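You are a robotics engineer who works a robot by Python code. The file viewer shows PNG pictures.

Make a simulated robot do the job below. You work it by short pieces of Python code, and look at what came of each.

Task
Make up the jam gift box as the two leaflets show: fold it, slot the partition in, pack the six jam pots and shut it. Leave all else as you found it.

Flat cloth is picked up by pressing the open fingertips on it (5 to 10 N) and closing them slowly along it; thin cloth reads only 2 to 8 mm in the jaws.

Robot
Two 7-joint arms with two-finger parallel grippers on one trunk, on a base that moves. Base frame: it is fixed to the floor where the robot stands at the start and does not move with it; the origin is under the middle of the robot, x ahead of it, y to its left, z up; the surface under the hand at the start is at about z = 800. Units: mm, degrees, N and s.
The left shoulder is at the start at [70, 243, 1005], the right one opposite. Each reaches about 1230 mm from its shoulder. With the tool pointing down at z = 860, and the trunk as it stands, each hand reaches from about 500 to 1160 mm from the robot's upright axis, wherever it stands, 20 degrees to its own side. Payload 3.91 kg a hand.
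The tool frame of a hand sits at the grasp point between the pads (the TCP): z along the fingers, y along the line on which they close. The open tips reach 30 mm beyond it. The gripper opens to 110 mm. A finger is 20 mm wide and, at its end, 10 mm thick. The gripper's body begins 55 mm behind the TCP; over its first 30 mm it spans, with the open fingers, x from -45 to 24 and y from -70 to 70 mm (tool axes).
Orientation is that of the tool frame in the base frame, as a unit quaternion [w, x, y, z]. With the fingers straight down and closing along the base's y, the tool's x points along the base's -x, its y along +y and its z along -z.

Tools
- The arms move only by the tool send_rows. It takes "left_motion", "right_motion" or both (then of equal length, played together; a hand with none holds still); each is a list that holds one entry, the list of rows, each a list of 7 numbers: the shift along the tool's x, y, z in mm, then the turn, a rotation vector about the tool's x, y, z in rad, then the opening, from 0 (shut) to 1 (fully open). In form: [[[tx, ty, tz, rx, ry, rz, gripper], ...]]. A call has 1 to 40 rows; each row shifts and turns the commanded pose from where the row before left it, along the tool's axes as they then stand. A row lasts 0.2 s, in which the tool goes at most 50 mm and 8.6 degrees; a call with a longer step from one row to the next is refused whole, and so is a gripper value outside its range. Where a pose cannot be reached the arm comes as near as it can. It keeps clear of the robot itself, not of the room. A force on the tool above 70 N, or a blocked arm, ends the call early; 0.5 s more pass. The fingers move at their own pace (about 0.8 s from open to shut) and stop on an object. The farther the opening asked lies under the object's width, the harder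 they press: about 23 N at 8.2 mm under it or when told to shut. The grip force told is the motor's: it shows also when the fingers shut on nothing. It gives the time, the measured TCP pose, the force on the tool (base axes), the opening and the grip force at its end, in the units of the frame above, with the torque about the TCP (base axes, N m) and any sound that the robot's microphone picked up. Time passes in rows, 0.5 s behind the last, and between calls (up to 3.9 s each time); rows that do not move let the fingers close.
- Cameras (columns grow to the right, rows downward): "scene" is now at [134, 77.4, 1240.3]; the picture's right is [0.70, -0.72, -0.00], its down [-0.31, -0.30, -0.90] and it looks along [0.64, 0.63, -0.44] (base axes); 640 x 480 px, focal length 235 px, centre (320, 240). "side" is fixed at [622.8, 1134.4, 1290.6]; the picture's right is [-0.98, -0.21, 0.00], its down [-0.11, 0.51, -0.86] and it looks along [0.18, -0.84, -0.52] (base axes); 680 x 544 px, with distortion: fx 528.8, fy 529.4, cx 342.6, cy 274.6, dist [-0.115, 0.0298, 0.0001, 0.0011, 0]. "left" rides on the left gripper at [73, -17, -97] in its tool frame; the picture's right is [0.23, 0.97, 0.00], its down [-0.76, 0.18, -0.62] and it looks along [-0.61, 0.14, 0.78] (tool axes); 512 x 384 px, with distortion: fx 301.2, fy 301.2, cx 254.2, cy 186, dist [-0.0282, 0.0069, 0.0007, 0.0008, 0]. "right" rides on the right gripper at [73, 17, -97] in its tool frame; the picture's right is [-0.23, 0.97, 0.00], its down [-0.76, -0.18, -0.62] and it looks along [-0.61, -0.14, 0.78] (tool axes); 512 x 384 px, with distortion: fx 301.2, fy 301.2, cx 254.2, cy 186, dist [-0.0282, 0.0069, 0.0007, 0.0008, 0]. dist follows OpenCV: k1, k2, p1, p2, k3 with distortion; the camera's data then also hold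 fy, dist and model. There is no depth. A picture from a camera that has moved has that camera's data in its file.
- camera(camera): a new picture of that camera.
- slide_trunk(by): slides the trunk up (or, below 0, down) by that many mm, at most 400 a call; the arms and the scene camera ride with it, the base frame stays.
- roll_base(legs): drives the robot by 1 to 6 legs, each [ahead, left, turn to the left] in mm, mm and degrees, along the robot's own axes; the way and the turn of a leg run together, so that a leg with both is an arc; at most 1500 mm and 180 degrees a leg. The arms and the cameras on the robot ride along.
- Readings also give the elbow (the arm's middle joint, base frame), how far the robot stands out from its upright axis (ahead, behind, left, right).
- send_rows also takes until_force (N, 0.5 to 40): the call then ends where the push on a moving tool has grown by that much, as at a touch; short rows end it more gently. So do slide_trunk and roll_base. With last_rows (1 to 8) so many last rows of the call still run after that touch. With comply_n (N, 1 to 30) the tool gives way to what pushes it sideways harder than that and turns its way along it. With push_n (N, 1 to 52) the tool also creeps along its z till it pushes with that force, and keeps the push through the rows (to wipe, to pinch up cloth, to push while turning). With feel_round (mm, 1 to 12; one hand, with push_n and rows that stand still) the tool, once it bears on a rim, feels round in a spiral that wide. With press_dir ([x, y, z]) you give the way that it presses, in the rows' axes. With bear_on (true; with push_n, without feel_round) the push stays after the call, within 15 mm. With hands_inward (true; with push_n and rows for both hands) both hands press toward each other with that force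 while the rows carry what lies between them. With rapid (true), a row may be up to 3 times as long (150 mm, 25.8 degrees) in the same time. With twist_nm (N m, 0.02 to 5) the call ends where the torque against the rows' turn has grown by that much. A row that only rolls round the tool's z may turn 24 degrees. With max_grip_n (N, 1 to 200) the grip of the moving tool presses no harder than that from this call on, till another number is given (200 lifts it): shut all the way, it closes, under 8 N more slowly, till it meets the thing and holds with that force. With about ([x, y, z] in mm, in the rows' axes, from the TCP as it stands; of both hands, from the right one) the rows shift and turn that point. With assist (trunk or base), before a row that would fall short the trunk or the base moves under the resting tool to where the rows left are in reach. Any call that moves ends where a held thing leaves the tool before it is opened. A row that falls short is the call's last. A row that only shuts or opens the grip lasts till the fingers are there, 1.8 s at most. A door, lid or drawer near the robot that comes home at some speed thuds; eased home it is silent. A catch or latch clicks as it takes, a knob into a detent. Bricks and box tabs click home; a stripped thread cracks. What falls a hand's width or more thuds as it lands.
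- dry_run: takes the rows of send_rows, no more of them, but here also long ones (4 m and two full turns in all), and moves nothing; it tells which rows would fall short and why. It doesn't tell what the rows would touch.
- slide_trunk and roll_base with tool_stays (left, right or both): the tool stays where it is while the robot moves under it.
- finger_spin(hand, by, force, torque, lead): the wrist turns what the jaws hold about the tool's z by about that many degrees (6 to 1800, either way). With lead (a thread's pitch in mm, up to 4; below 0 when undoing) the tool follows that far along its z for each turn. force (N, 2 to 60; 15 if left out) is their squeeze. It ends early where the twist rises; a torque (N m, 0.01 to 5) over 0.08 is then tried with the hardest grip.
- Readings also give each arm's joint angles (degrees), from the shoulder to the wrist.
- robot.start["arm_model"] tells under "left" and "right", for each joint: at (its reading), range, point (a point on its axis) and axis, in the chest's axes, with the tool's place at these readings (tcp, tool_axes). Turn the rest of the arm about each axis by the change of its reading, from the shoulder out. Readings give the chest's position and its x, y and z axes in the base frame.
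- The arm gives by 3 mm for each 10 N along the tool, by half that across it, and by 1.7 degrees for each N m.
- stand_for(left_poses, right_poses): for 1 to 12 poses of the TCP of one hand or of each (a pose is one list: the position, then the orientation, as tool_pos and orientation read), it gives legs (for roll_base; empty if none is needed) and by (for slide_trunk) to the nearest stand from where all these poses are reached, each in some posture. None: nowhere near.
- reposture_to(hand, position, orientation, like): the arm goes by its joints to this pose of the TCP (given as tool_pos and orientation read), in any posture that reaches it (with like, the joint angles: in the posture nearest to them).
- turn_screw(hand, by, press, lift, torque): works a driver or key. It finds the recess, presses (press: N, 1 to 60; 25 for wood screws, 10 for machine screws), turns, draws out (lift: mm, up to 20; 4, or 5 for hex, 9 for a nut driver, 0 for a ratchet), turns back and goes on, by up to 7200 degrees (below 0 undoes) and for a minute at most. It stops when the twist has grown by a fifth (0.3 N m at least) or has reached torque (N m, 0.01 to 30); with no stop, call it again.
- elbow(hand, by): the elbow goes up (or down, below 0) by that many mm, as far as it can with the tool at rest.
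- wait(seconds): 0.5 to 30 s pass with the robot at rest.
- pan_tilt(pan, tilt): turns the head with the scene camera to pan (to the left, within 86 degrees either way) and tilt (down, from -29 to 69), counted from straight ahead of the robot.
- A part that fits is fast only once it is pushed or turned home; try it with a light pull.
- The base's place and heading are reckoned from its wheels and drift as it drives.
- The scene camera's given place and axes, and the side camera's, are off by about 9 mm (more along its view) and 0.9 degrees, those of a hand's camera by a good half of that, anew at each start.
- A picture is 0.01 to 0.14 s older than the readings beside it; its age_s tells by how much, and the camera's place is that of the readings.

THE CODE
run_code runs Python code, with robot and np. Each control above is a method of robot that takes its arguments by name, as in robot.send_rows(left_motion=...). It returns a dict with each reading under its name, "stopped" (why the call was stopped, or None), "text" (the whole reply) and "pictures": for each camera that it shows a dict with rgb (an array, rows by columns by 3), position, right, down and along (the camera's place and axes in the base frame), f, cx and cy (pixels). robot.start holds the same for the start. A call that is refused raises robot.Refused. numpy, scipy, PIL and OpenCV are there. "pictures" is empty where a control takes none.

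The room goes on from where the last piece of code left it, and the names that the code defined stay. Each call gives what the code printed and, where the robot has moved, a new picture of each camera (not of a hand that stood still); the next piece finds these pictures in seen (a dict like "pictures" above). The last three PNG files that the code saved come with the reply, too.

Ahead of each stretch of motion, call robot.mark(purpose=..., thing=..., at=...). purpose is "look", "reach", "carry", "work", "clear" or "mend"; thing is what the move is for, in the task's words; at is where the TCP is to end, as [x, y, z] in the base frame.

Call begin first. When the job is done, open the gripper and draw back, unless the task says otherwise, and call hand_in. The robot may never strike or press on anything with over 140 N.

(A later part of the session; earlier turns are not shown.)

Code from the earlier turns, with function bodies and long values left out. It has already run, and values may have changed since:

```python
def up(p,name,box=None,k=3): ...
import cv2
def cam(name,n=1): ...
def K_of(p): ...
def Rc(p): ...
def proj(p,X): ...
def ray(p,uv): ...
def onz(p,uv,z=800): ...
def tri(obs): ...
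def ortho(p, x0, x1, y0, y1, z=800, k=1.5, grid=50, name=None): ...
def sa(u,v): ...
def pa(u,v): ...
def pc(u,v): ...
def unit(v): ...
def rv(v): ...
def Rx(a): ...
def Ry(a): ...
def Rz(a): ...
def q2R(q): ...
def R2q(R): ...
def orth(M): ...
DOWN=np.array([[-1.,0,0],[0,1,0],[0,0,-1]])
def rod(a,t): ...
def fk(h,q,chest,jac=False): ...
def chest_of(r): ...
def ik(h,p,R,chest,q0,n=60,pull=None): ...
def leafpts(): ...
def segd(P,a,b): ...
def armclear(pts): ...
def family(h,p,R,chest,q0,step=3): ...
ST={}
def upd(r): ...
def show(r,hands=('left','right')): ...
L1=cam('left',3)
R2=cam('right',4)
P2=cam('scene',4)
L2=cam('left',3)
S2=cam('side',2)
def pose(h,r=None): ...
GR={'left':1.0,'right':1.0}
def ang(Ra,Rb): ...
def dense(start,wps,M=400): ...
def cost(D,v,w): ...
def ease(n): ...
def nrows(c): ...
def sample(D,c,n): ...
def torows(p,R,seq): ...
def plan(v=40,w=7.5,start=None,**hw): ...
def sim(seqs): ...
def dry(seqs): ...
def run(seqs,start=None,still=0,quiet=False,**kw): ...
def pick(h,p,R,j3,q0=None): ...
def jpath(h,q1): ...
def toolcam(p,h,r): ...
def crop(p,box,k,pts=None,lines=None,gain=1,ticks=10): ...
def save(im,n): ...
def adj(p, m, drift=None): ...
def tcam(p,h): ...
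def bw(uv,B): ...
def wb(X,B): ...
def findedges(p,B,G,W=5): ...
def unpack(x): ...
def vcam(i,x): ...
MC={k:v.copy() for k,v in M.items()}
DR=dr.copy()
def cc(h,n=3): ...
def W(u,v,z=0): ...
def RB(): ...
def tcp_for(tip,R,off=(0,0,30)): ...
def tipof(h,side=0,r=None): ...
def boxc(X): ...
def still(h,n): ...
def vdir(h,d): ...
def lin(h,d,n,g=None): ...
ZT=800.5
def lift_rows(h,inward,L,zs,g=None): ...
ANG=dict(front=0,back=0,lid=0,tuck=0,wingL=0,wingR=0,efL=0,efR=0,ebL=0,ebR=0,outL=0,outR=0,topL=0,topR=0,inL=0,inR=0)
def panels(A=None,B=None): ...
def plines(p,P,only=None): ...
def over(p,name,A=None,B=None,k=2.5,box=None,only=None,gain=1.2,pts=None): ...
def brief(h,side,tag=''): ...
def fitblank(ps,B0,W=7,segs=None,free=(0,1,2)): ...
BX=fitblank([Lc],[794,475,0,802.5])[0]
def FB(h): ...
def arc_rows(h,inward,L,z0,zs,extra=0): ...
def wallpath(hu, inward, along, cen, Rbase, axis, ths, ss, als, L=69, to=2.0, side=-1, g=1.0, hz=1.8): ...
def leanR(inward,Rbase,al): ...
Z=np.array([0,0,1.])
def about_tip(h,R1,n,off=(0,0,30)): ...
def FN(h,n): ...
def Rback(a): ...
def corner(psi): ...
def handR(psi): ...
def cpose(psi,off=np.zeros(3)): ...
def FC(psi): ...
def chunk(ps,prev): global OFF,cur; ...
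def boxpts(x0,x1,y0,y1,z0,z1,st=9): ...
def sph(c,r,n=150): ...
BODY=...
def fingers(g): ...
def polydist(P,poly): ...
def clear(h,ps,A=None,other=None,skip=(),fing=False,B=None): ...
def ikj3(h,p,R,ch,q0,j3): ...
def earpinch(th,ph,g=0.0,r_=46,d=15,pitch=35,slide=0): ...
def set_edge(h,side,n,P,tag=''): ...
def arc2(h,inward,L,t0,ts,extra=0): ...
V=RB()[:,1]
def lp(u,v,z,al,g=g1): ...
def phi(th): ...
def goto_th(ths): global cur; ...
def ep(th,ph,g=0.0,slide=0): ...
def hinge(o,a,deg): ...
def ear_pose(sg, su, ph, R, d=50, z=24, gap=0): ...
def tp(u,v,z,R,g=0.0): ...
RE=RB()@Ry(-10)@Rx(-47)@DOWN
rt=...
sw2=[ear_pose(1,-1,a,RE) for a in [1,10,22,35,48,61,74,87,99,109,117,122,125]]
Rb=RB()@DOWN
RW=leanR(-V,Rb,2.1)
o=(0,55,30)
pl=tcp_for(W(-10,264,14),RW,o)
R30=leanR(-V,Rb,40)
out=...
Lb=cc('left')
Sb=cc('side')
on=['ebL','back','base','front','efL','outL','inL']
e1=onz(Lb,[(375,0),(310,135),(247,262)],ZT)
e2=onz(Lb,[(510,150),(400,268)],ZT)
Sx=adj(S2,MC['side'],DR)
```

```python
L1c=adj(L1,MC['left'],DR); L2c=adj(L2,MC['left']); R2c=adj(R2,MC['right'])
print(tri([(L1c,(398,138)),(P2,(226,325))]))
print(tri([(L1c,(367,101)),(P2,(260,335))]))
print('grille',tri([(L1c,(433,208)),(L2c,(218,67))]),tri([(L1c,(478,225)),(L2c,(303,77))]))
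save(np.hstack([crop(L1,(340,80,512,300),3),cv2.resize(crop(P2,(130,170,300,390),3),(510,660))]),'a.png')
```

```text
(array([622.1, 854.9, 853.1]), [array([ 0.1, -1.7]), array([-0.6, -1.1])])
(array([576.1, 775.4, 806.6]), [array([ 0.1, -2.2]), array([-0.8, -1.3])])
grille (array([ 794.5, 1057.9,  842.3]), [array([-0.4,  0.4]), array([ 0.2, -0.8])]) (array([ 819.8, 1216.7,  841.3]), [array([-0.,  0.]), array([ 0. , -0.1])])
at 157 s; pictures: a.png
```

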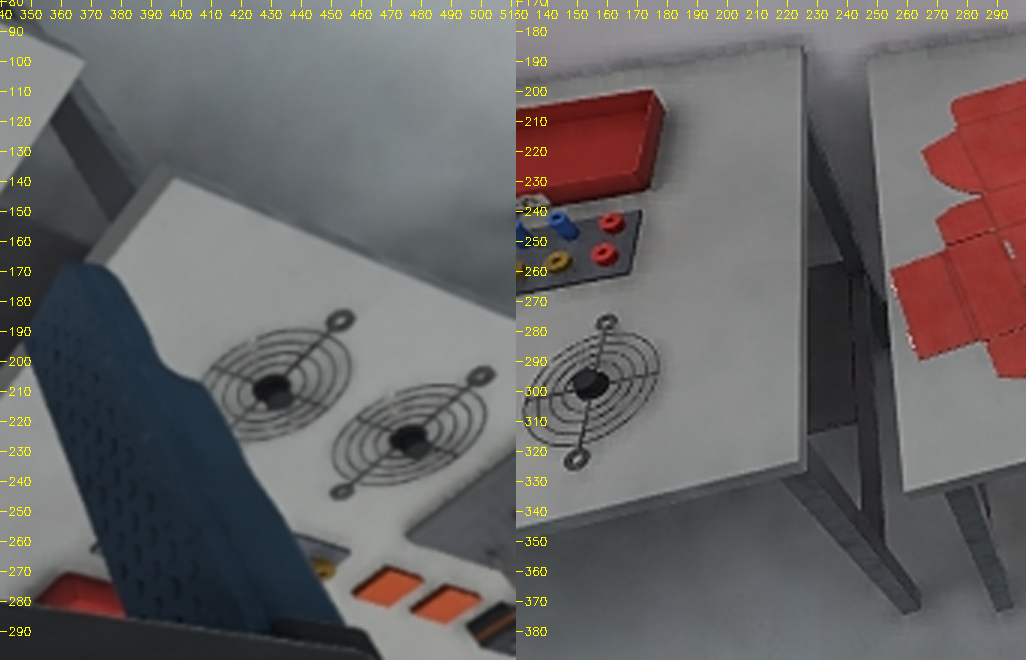

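```python
BX[:3]=[774.6,481.5,-3.8]; U=RB()[:,0]; V=RB()[:,1]
def hold(h,n=40,rows=4):
    r=upd(robot.send_rows(**{h+'_motion':[still(h,rows)]},push_n=n,press_dir=vdir(h,[0,0,-1]),bear_on=True)); return r
def slide(h,d,n=16,steps=6):
    R=pose(h)[1]; e=np.diff(np.r_[0,ease(steps)])
    rows=still(h,2)+[[*map(float,R.T@(np.array(d)*k)),0,0,0,GR[h]] for k in e]+still(h,1)
    return upd(robot.send_rows(**{h+'_motion':[rows]},push_n=n,press_dir=vdir(h,[0,0,-1]),bear_on=True))
p0=pose('right')[0]
robot.mark(purpose="work",thing="slide the blank so its left flap overhangs",at=[float(a) for a in p0+V*30])
slide('right',V*29); print(pose('right')[0]-p0,FB('right'))
hold('right',38,3); print(FB('right'))
Lb=cc('left'); Sb=cc('side')
B0=[*(BX[:2]+V[:2]*30),BX[2],802]
b=fitblank([Lb],B0,segs=('vi','ui')); print(b); b2=fitblank([cc('right')],B0[:3]+[801],segs=('a','b')); print(b2)
BX[:3]=b[0][:3]; U=RB()[:,0]; V=RB()[:,1]
print('holder',boxc(tipof('right')),'table edge',[boxc(a) for a in e1])
save(np.vstack([over(Lb,None,k=2.4,only=on),cv2.resize(over(Sb,None,k=4,box=(160,280,460,490),only=on),(1229,860))]),'a.png')
```

```text
[-2.  26.8  0.6] [-1.7 -6.9 19.7]
[-2.3 -8.7 39.7]
(array([ 659.2, -837.8,   -5. ,  802. ]), 9, np.float64(0.28426179113604744))
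(array([775.1, 507.6,  -5. , 801. ]), 18, np.float64(0.08830112993232016))
holder [ -16.6 1290.1    4.7] table edge [array([ -94.3, 1597.8,    0. ]), array([  -8.2, 1594. ,    0. ]), array([ 151.4, 1585.3,    0. ])]
at 160 s; pictures: scene, right, side, a.png
```

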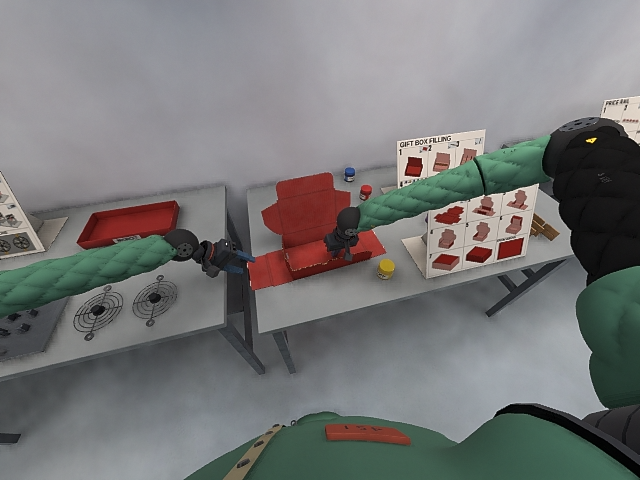

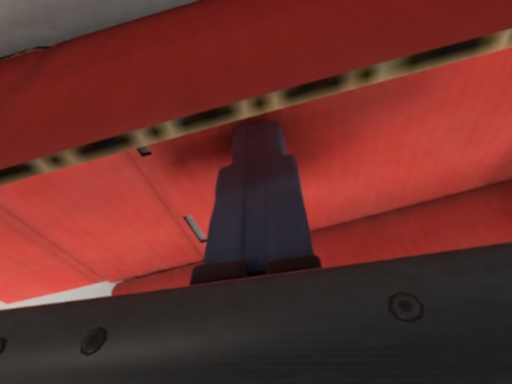

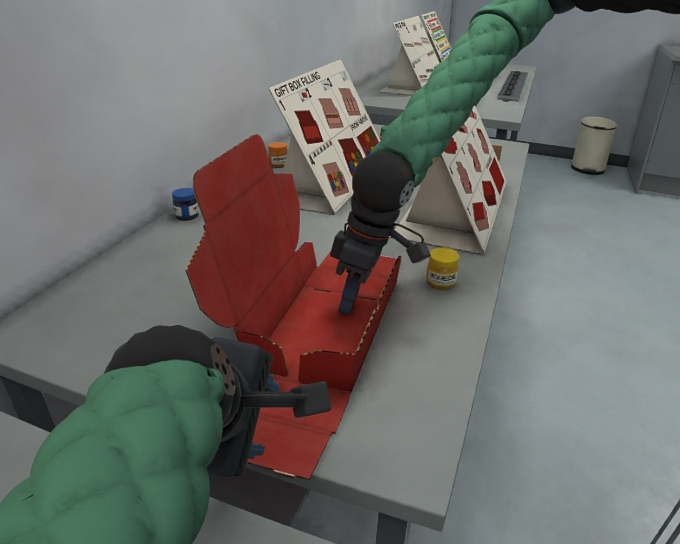

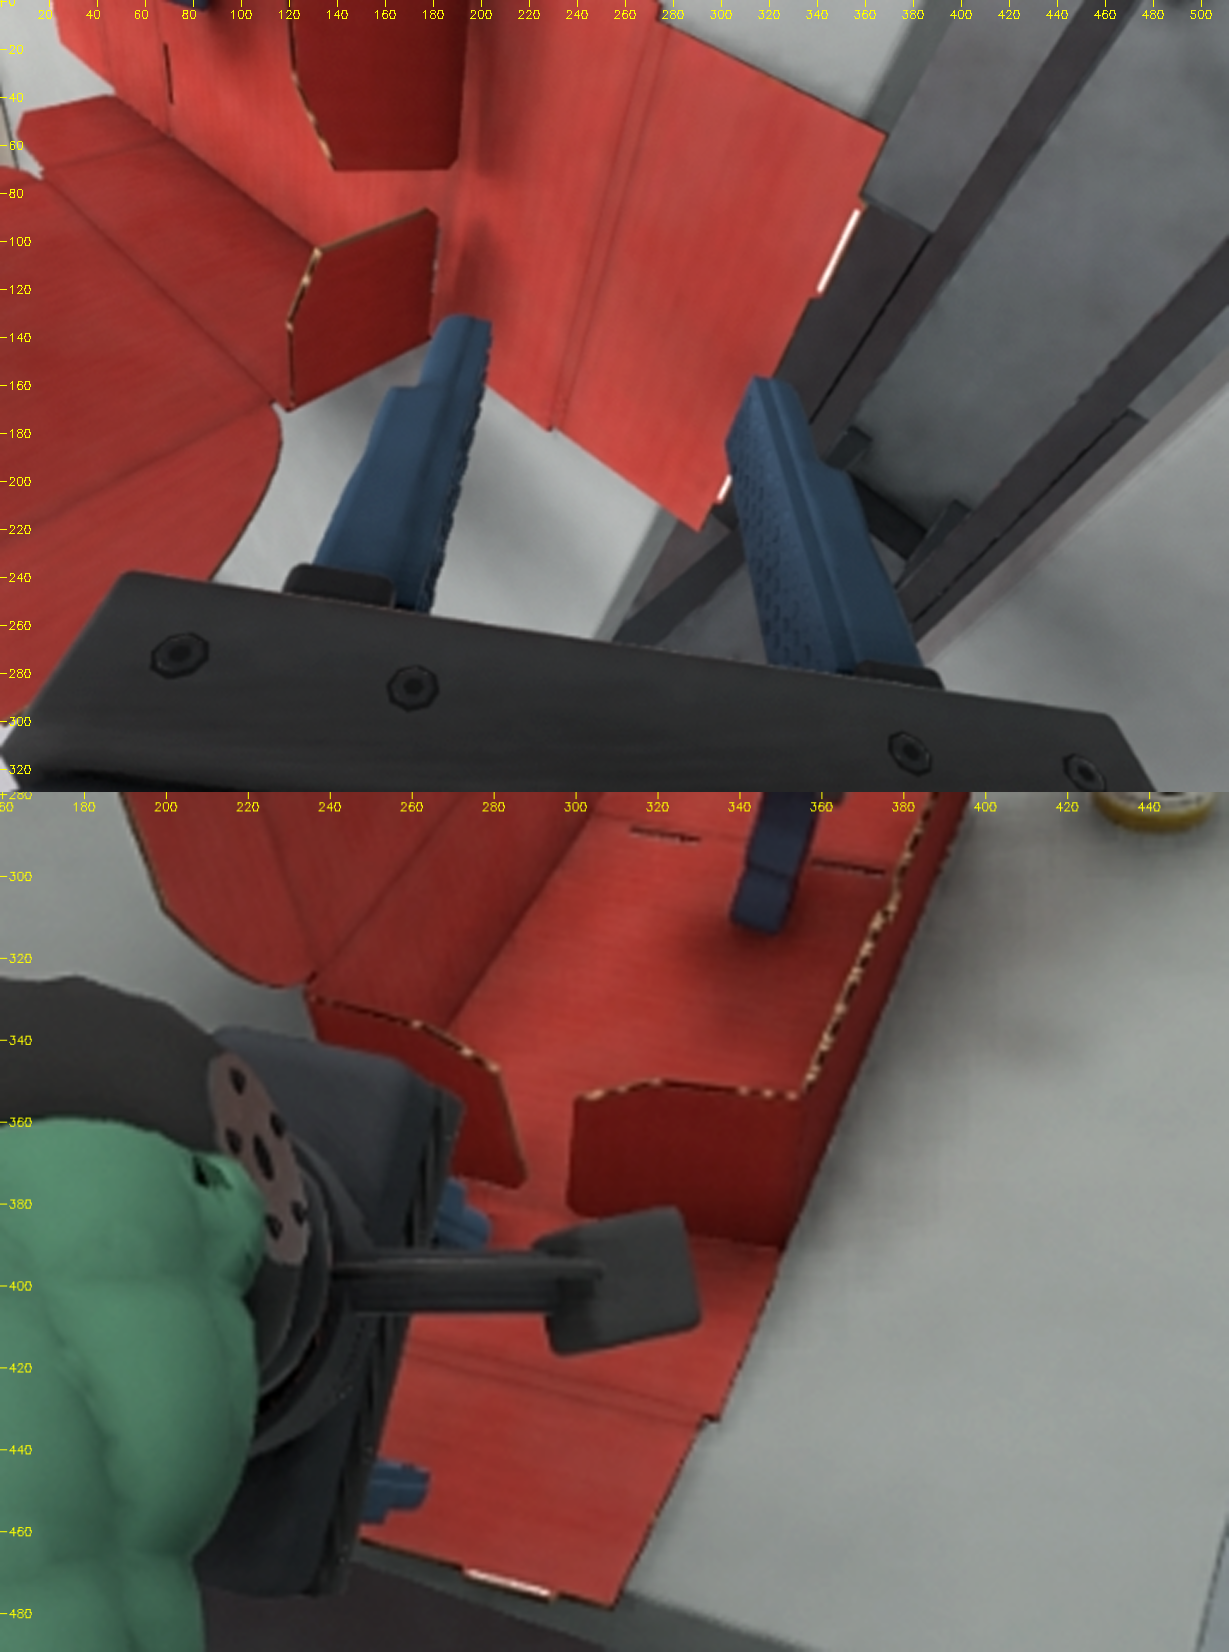

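```python
cs=onz(Lb,[(369,55),(290,220.5)],ZT+2.5); d=cs[1]-cs[0]; yaw=np.degrees(np.arctan2(d[1],d[0])); mid=cs.mean(0)
print(cs,np.linalg.norm(d),yaw,mid[:2]-259.3*Rz(yaw)[:2,1])
BX[:3]=[774.3,507.4,-5.0]; U=RB()[:,0]; V=RB()[:,1]; Rb=RB()@DOWN
print('holder',boxc(tipof('right')),'table edge',[boxc(a) for a in e1],'corners',[boxc(a) for a in cs])
ANG.update(front=86,back=85,ebL=87,efL=87)
def side_pose(sg,Rb,v,z,al,w,u=0):
    R=leanR(-sg*V,Rb,al); so=np.sign(R[:,1]@(sg*V)); return (tcp_for(W(u,sg*v,z),R,(0,so*w/2,30)),R,w/110)
def flap(tho,thi,s_,al):
    # outer pad tip when the outer panel stands at tho and the inner one is bent thi more
    e=lambda a:np.array([np.cos(np.radians(a)),np.sin(np.radians(a))]); n=lambda a:np.array([np.sin(np.radians(a)),-np.cos(np.radians(a))])
    E=np.array([116.8,3])+69.7*e(tho)+5*e(tho+thi/2)+67.8*e(tho+thi)+3*n(tho+thi)
    return E-s_*(e(90-al) if tho+thi<90-al else e(tho+thi))
FP=[(0.5,1,10,32,110),(3,3,11,34,110),(6,7,12,36,110),(10,11,13,38,110),(16,13,14,40,105),(23,13,15,40,95),(31,13,16,40,80),(39,13,17,40,65),(47,13,18,40,50),(55,13,18,40,38),(63,13,18,40,28),(71,13,18,40,22),(79,13,18,40,20),(86,14,18,40,20),(90,22,18,38,20),(91,34,18,36,20),(91,47,18,33,20),(91,60,18,30,20),(91,73,18,26,20),(91,86,18,22,20),(91,97,18,18,20),(91,105,18,15,20),(91,109,18,14,20)]
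def flapseq(sg,Rb,FP):
    out=[]
    for tho,thi,s_,al,w in FP:
        v,z=flap(tho,thi,s_,al); a=np.radians(tho+thi); nn=np.array([np.sin(a),-np.cos(a)]); back=10*np.array([np.cos(np.radians(al)),-np.sin(np.radians(al))])
        k=min(0,back@nn); v,z=np.array([v,z])-k*nn
        out.append(side_pose(sg,Rb,v,z,al,w))
    return out
sw=flapseq(1,Rb,FP)
app=plan(left=[side_pose(1,Rb,272,12,32,110),side_pose(1,Rb,270,-7,32,110),side_pose(1,Rb,256,-8,32,110)],v=20)['left']
def t2(ps):
    P=np.vstack([BODY['left'],fingers(ps[2])])@ps[1].T+ps[0]; return np.hypot(np.clip(840-P[:,1],0,None),np.clip(P[:,2]-850,0,None)).min()
for ps in app[1::2]: print('app',boxc(ps[0]+ps[1]@[0,55*ps[2],30]),clear('left',ps),round(t2(ps)))
for a,ps in list(zip(FP,sw))[::2]: print(a,boxc(ps[0]+ps[1]@[0,55*ps[2],30]),clear('left',ps,dict(outL=a[0],topL=a[1]/2,inL=a[1]/2)),round(t2(ps)))
sim({'left':app+sw})
```

```text
[[730.1 771.8 803. ]
 [865.2 760.  803. ]] 135.59882712568339 -5.005168107441143 [775.  507.6]
holder [-14.8 -60.    4.7] table edge [array([-92.7, 247.7,   0. ]), array([ -6.6, 243.9,   0. ]), array([153. , 235.3,   0. ])] corners [array([-67.1, 259.5,   2.5]), array([ 68.5, 259.5,   2.5])]
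app [ -6.5 266.4  39. ] body wingL 107 | fing inL 33 | table 89/32.9 | hand 201 31
app [  0.  270.9  -1.9] body wingL 85 | fing inL 11 | table 63/-7.2 | hand 177 11
app [ -0. 256.  -8.] body inL 74 | fing inL 1 | table 57/-13.3 | hand 164 20
(0.5, 1, 10, 32, 110) [ -0.  254.1  -6. ] body inL 72 | fing inL 0 | table 59/-11.3 | hand 162 23
(6, 7, 12, 36, 110) [  0.  250.7  13.7] body inL 71 | fing inL 1 | table 75/7.9 | hand 158 30
(16, 13, 14, 40, 105) [ -0.  240.2  43.6] body inL 69 | fing inL -0 | table 99/37.2 | hand 157 52
(31, 13, 16, 40, 80) [ -0.  221.1  74.6] body inL 67 | fing inL 0 | table 122/68.2 | hand 159 80
(47, 13, 18, 40, 50) [  0.  194.8  99.6] body inL 66 | fing inL 0 | table 137/93.2 | hand 156 100
(63, 13, 18, 40, 28) [  0.  165.2 117.4] body inL 68 | fing inL 0 | table 148/111.0 | hand 144 121
(79, 13, 18, 40, 20) [  0.  131.8 126.3] body wingL 70 | fing inL 0 | table 154/119.9 | hand 118 145
(90, 22, 18, 38, 20) [  0.  100.  124.9] body wingL 63 | fing inL 0 | table 156/118.7 | hand 87 171
(91, 47, 18, 33, 20) [ -0.   78.5 112.8] body wingL 60 | fing inL -0 | table 152/107.3 | hand 61 188
(91, 73, 18, 26, 20) [ 0.  66.  94.9] body wingL 58 | fing inL -0 | table 146/90.6 | hand 43 200
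(91, 97, 18, 18, 20) [-0.  61.4 76.3] body wingL 56 | fing inL -0 | table 139/73.2 | hand 39 208
(91, 109, 18, 14, 20) [-0.  61.7 66.6] body wingL 54 | fing inL -0 | table 135/64.1 | hand 33 211
 sim left 29 rows q [ 72.6  32.3 -96.1 105.9  72.5 -65.5  85.9] elb [ 758.7 1101.5 1186.3] minclear 394 err 0.0
at 160 s; pictures: none, as the robot has not moved
```

```python
BX[:2]=[774.8,507.6]
app=plan(left=[side_pose(1,Rb,270,12,32,110),side_pose(1,Rb,267,-6.5,32,110),side_pose(1,Rb,255,-7.5,32,110)],v=20)['left']; sw=flapseq(1,Rb,FP)
robot.mark(purpose="reach",thing="under the left side flap",at=[float(a) for a in app[-1][0]])
r=run({'left':app},quiet=True); brief('left',1,'under')
robot.mark(purpose="work",thing="fold up the left side wall",at=[float(a) for a in sw[14][0]])
r=run({'left':sw[:15]},start={'left':app[-1][:2]},still=2,quiet=True); brief('left',1,'raised')
A=dict(outL=90,topL=11,inL=11); on=['ebL','efL','outL','inL','topL','base']
save(np.vstack([over(cc('left'),None,A,k=2.4,only=on),cv2.resize(over(cc('side'),None,A,k=4,box=(160,230,460,440),only=on),(1229,860))]),'a.png')
```

```text
under tip [  0.1 254.8  -8. ] F [-0.8  0.5  1.3] M [0.03, -0.04, 0.04] | other F [-4.2 -7.4 38.8] [748.1, 445.5, 834.3] | 
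raised tip [ -0.2  98.9 123.7] F [ 0.5  1.6 -0.4] M [0.03, -0.02, -0.01] | other F [-3.  -7.6 38.6] [748.2, 445.5, 834.3] |
at 165 s; pictures: scene, left, side, a.png
```

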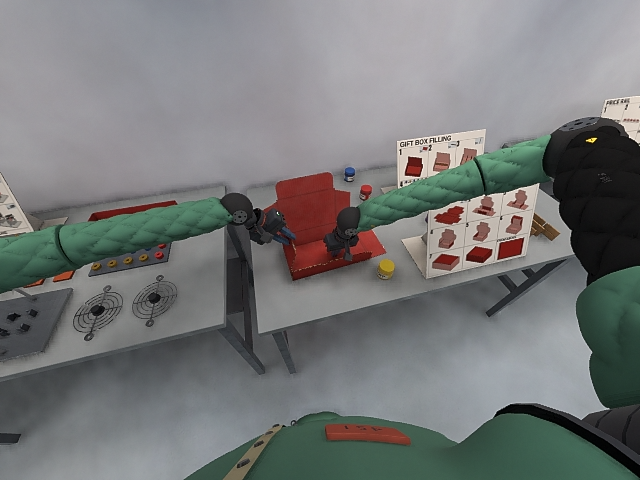

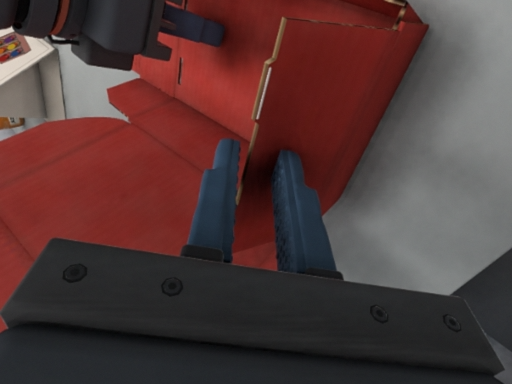

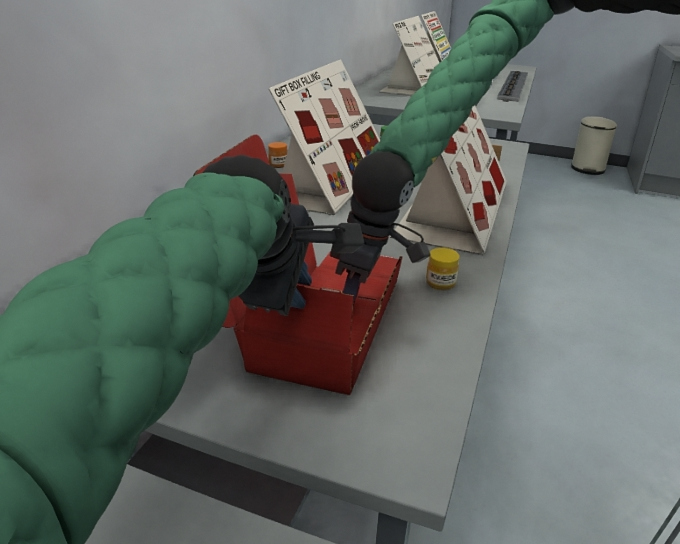

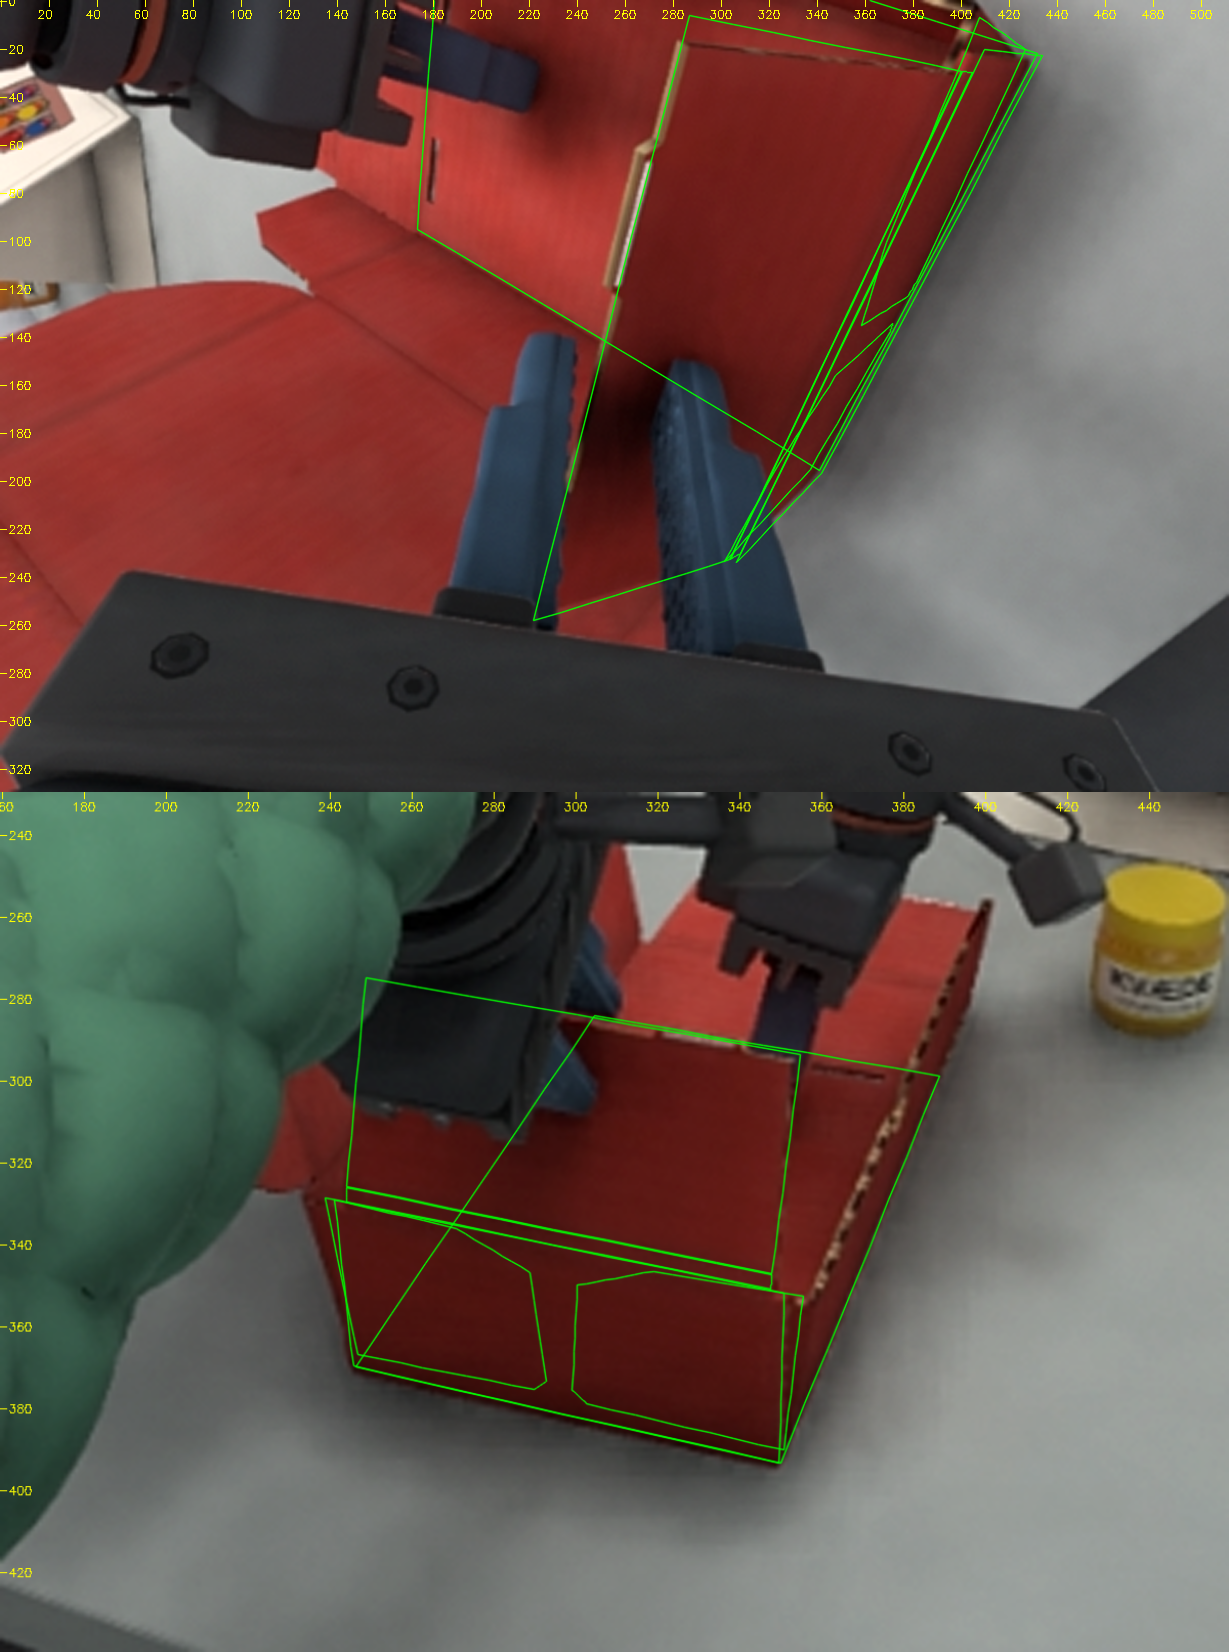

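```python
robot.mark(purpose="work",thing="roll the left inner panel over",at=[float(a) for a in sw[-1][0]])
r=run({'left':sw[15:]},start={'left':sw[14][:2]},still=2,quiet=True); brief('left',1,'rolled')
A=dict(outL=91,topL=54,inL=54); La=cc('left'); Sa=cc('side')
save(np.vstack([over(La,None,A,k=2.4,only=on),cv2.resize(over(Sa,None,A,k=4,box=(160,230,460,440),only=on),(1229,860))]),'a.png')
```

```text
rolled tip [-1.6 61.6 66.3] F [1.  2.4 5.4] M [0.11, -0.04, 0.0] | other F [-3.1 -5.1 38.7] [748.2, 445.4, 834.3] |
at 168 s; pictures: scene, left, side, a.png
```

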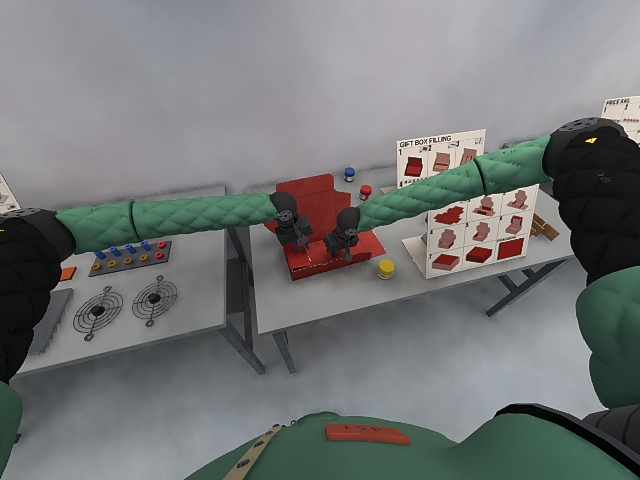

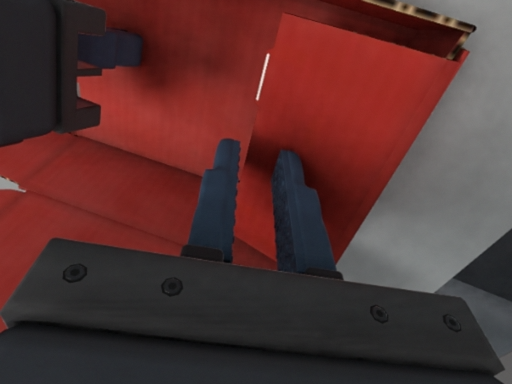

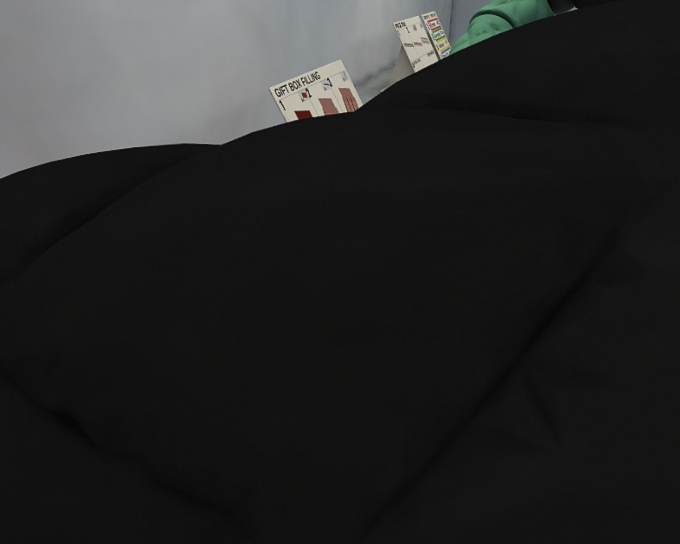

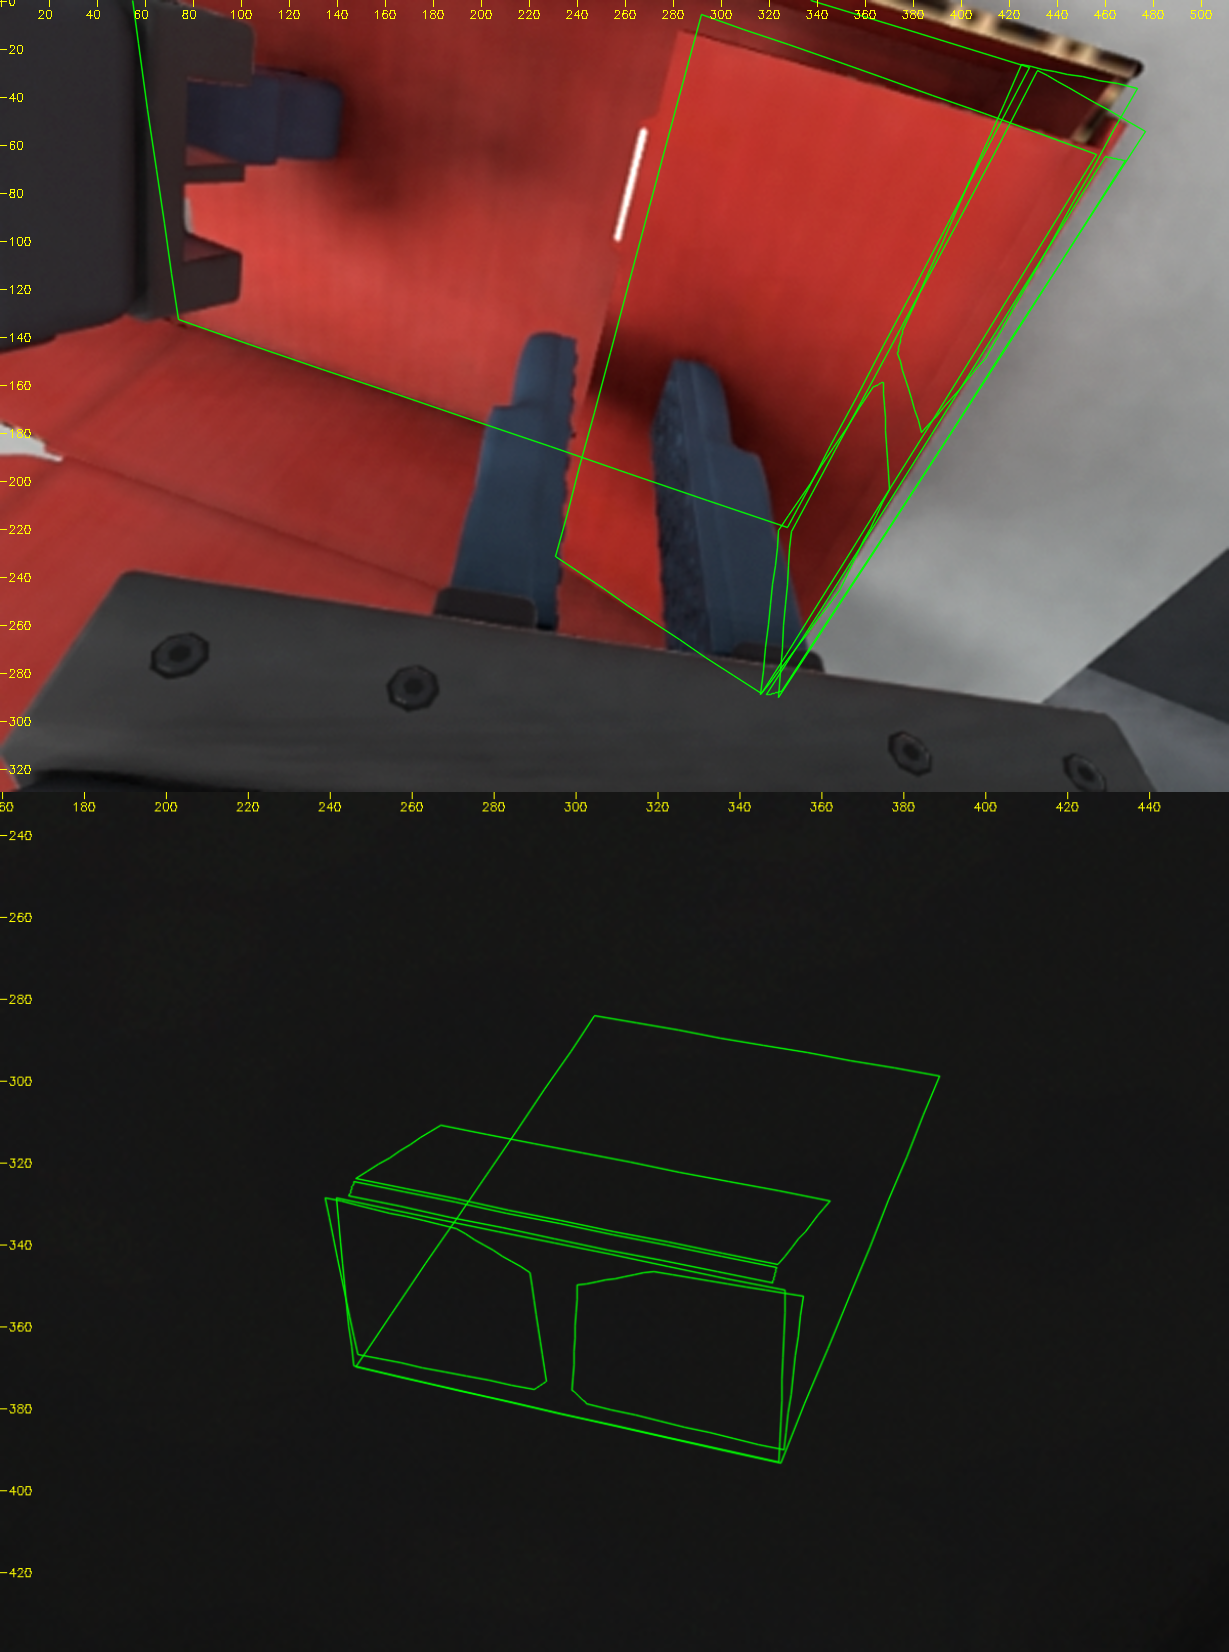

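```python
rel=plan(left=[side_pose(1,Rb,64,95,20,20),side_pose(1,Rb,82,128,28,24),side_pose(1,Rb,122,148,36,55),side_pose(1,Rb,170,128,43,100),side_pose(1,Rb,180,85,45,110)],v=24,start={'left':sw[-1][:2]})['left']
A=dict(outL=60,topL=33,inL=33)
for ps in rel[3::2]: print(boxc(ps[0]+ps[1]@[0,55*ps[2],30]),clear('left',ps,A),round(t2(ps)))
robot.mark(purpose="reach",thing="straddle the left side wall",at=[float(a) for a in rel[-1][0]])
r=run({'left':rel},start={'left':sw[-1][:2]},still=1,quiet=True); brief('left',1,'outside')
La=cc('left'); Sa=cc('side')
save(np.vstack([over(La,None,A,k=2.4,only=on),cv2.resize(over(Sa,None,A,k=4,box=(160,230,460,440),only=on),(1229,860))]),'a.png')
```

```text
[  0.   76.9 120.9] body wingL 64 | fing inL 14 | table 172/116.5 | hand 57 206
[ -0.  115.6 148.3] body wingL 75 | fing inL 20 | table 194/142.6 | hand 94 195
[  0.  173.3 123.2] body wingL 86 | fing inL 47 | table 173/116.4 | hand 125 151
[ -0.  179.7  91.4] body wingL 75 | fing inL 33 | table 142/84.3 | hand 117 123
outside tip [ -0.9 180.4  85.6] F [ 1.  -1.2 -1.2] M [0.01, 0.02, 0.01] | other F [-3.2 -8.1 38. ] [748.2, 445.6, 834.3] |
at 170 s; pictures: scene, left, side, a.png
```

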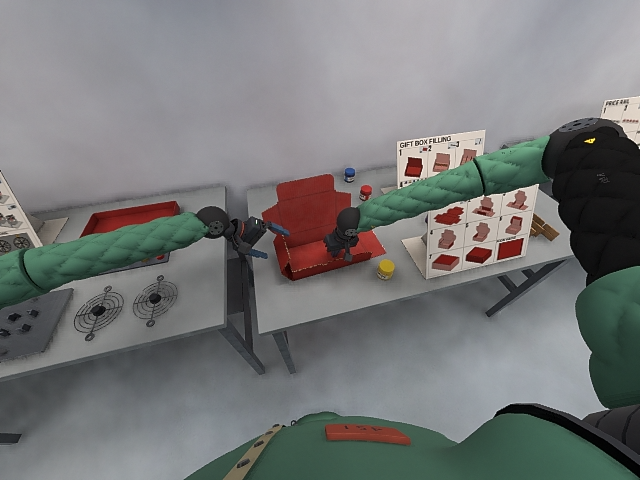

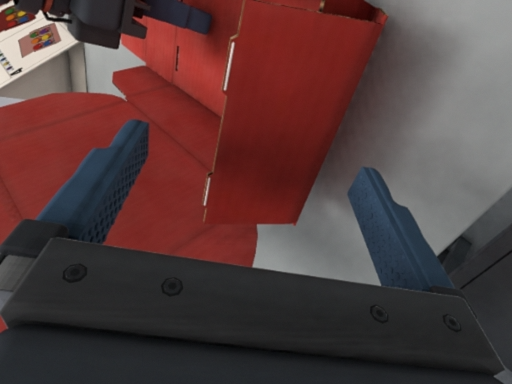

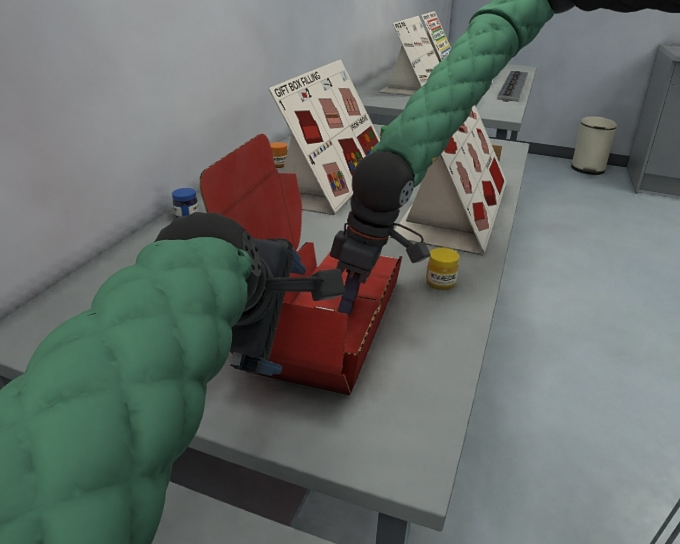

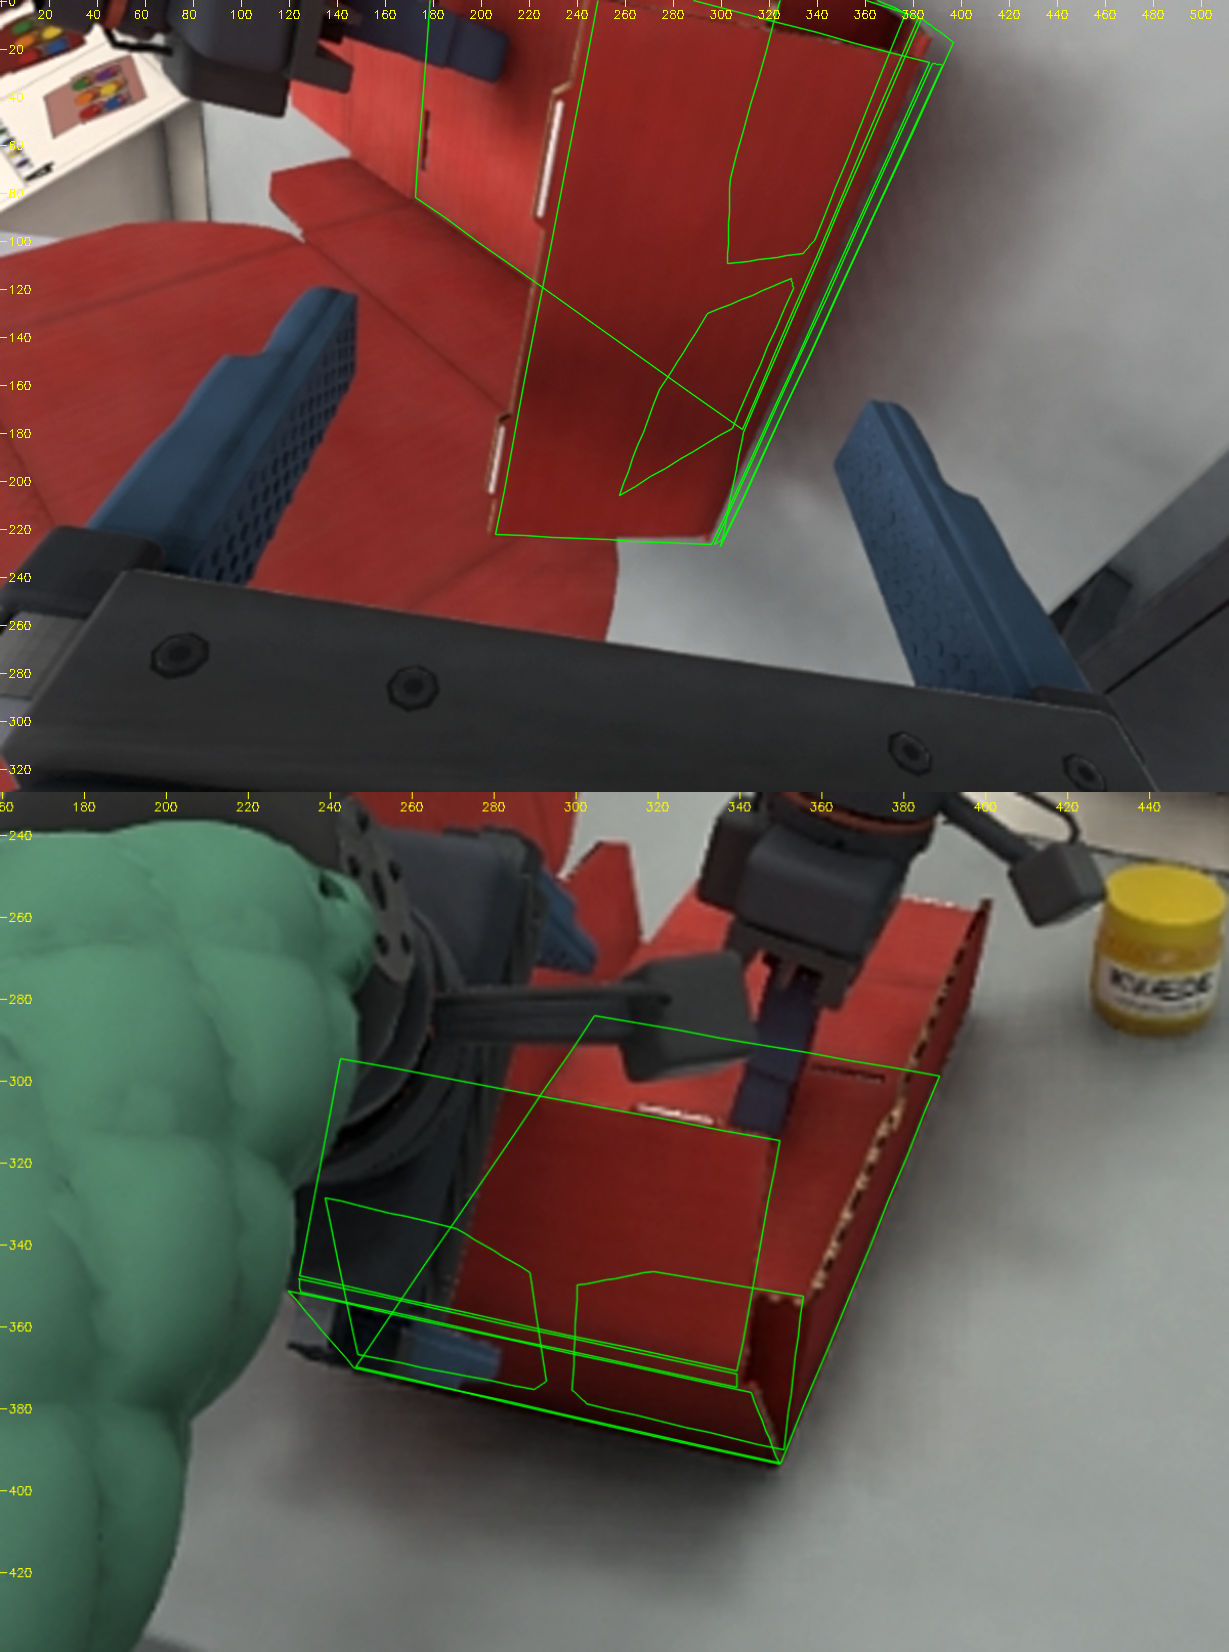

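```python
def two(sg,Rb,O,I):
    d=np.array(O,float)-np.array(I,float); return side_pose(sg,Rb,O[0],O[1],np.degrees(np.arctan2(-d[1],d[0])),np.linalg.norm(d))
def Iof(b,r_=47): t=np.radians(b); return np.array([112.3,73])+r_*np.array([-np.sin(t),np.cos(t)])+3*np.array([np.cos(t),np.sin(t)])
def straddle(sg,Rb):
    s1=[side_pose(sg,Rb,*a) for a in [(178,76,45,110),(172,62,45,110),(161,52,45,110),(148,50,45,110),(137,52,45,106),(128,54,45,98),(122.5,55,45,90),(120.3,55,45,82)]]
    BS=[(62,55),(71,55),(80,55),(89,55),(98,54),(107,51.5),(116,47.5),(125,43.5),(134,39.5),(142,36),(150,32.5),(158,30),(165,28),(171,27),(176,26.3),(180,26)]
    s2=[two(sg,Rb,(120.3,z),Iof(b)) for b,z in BS]
    return s1,s2,BS
s1,s2,BS=straddle(1,Rb)
for (b,z),ps in list(zip(BS,s2))[::3]: print(b,round(ps[2]*110),clear('left',ps,dict(outL=90,topL=b/2,inL=b/2),skip=('inL','outL')))
print([round(ang(a[1],b[1]),1) for a,b in zip(s1+s2,(s1+s2)[1:])])
robot.mark(purpose="work",thing="tuck the left inner panel in",at=[float(a) for a in s2[-1][0]])
r=run({'left':s1+s2[:9]},start={'left':rel[-1][:2]},still=2,quiet=True); brief('left',1,'down'); print(ST['left_opening'],s2[8][2]*110,ST['left_gripper_force'],r['text'][-200:])
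over(cc('left'),'a.png',dict(outL=90,topL=67,inL=67),only=on);
```

```text
62 64 body wingL 51 | fing ebL 1 | table 95/48.4 | hand 69
89 59 body wingL 52 | fing ebL 1 | table 120/51.3 | hand 63
116 52 body wingL 51 | fing ebL 1 | table 125/46.0 | hand 54
142 39 body topL 44 | fing efL 1 | table 119/35.5 | hand 44
165 23 body topL 37 | fing efL 1 | table 112/27.8 | hand 48
180 11 body topL 35 | fing ebL 1 | table 111/26.0 | hand 52
[np.float64(0.0), np.float64(0.0), np.float64(0.0), np.float64(0.0), np.float64(0.0), np.float64(0.0), np.float64(0.0), np.float64(3.4), np.float64(6.5), np.float64(6.6), np.float64(6.8), np.float64(6.0), np.float64(4.5), np.float64(2.8), np.float64(2.5), np.float64(2.0), np.float64(1.3), np.float64(0.5), np.float64(1.1), np.float64(0.2), np.float64(0.8), np.float64(0.1), np.float64(0.1)]
down tip [ -1.2 117.7  38.7] F [ 0.4 -0.2  2.4] M [-0.05, -0.01, -0.02] | other F [-2.  -5.7 38.9] [748.2, 445.5, 834.3] | 
43.9 43.99596825766406 0.9 
stands out: [727.0, 270.0, 585.0, 662.0]
chest position: [133.1, 753.8, 1330.6]
chest axes: [[0.9654, -0.2606, -0.0067], [0.2606, 0.9655, 0.0006], [0.0063, -0.0023, 1.0]]
head pan, tilt: [-8.1, 47.9]
at 174 s; pictures: scene, left, side, a.png
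```

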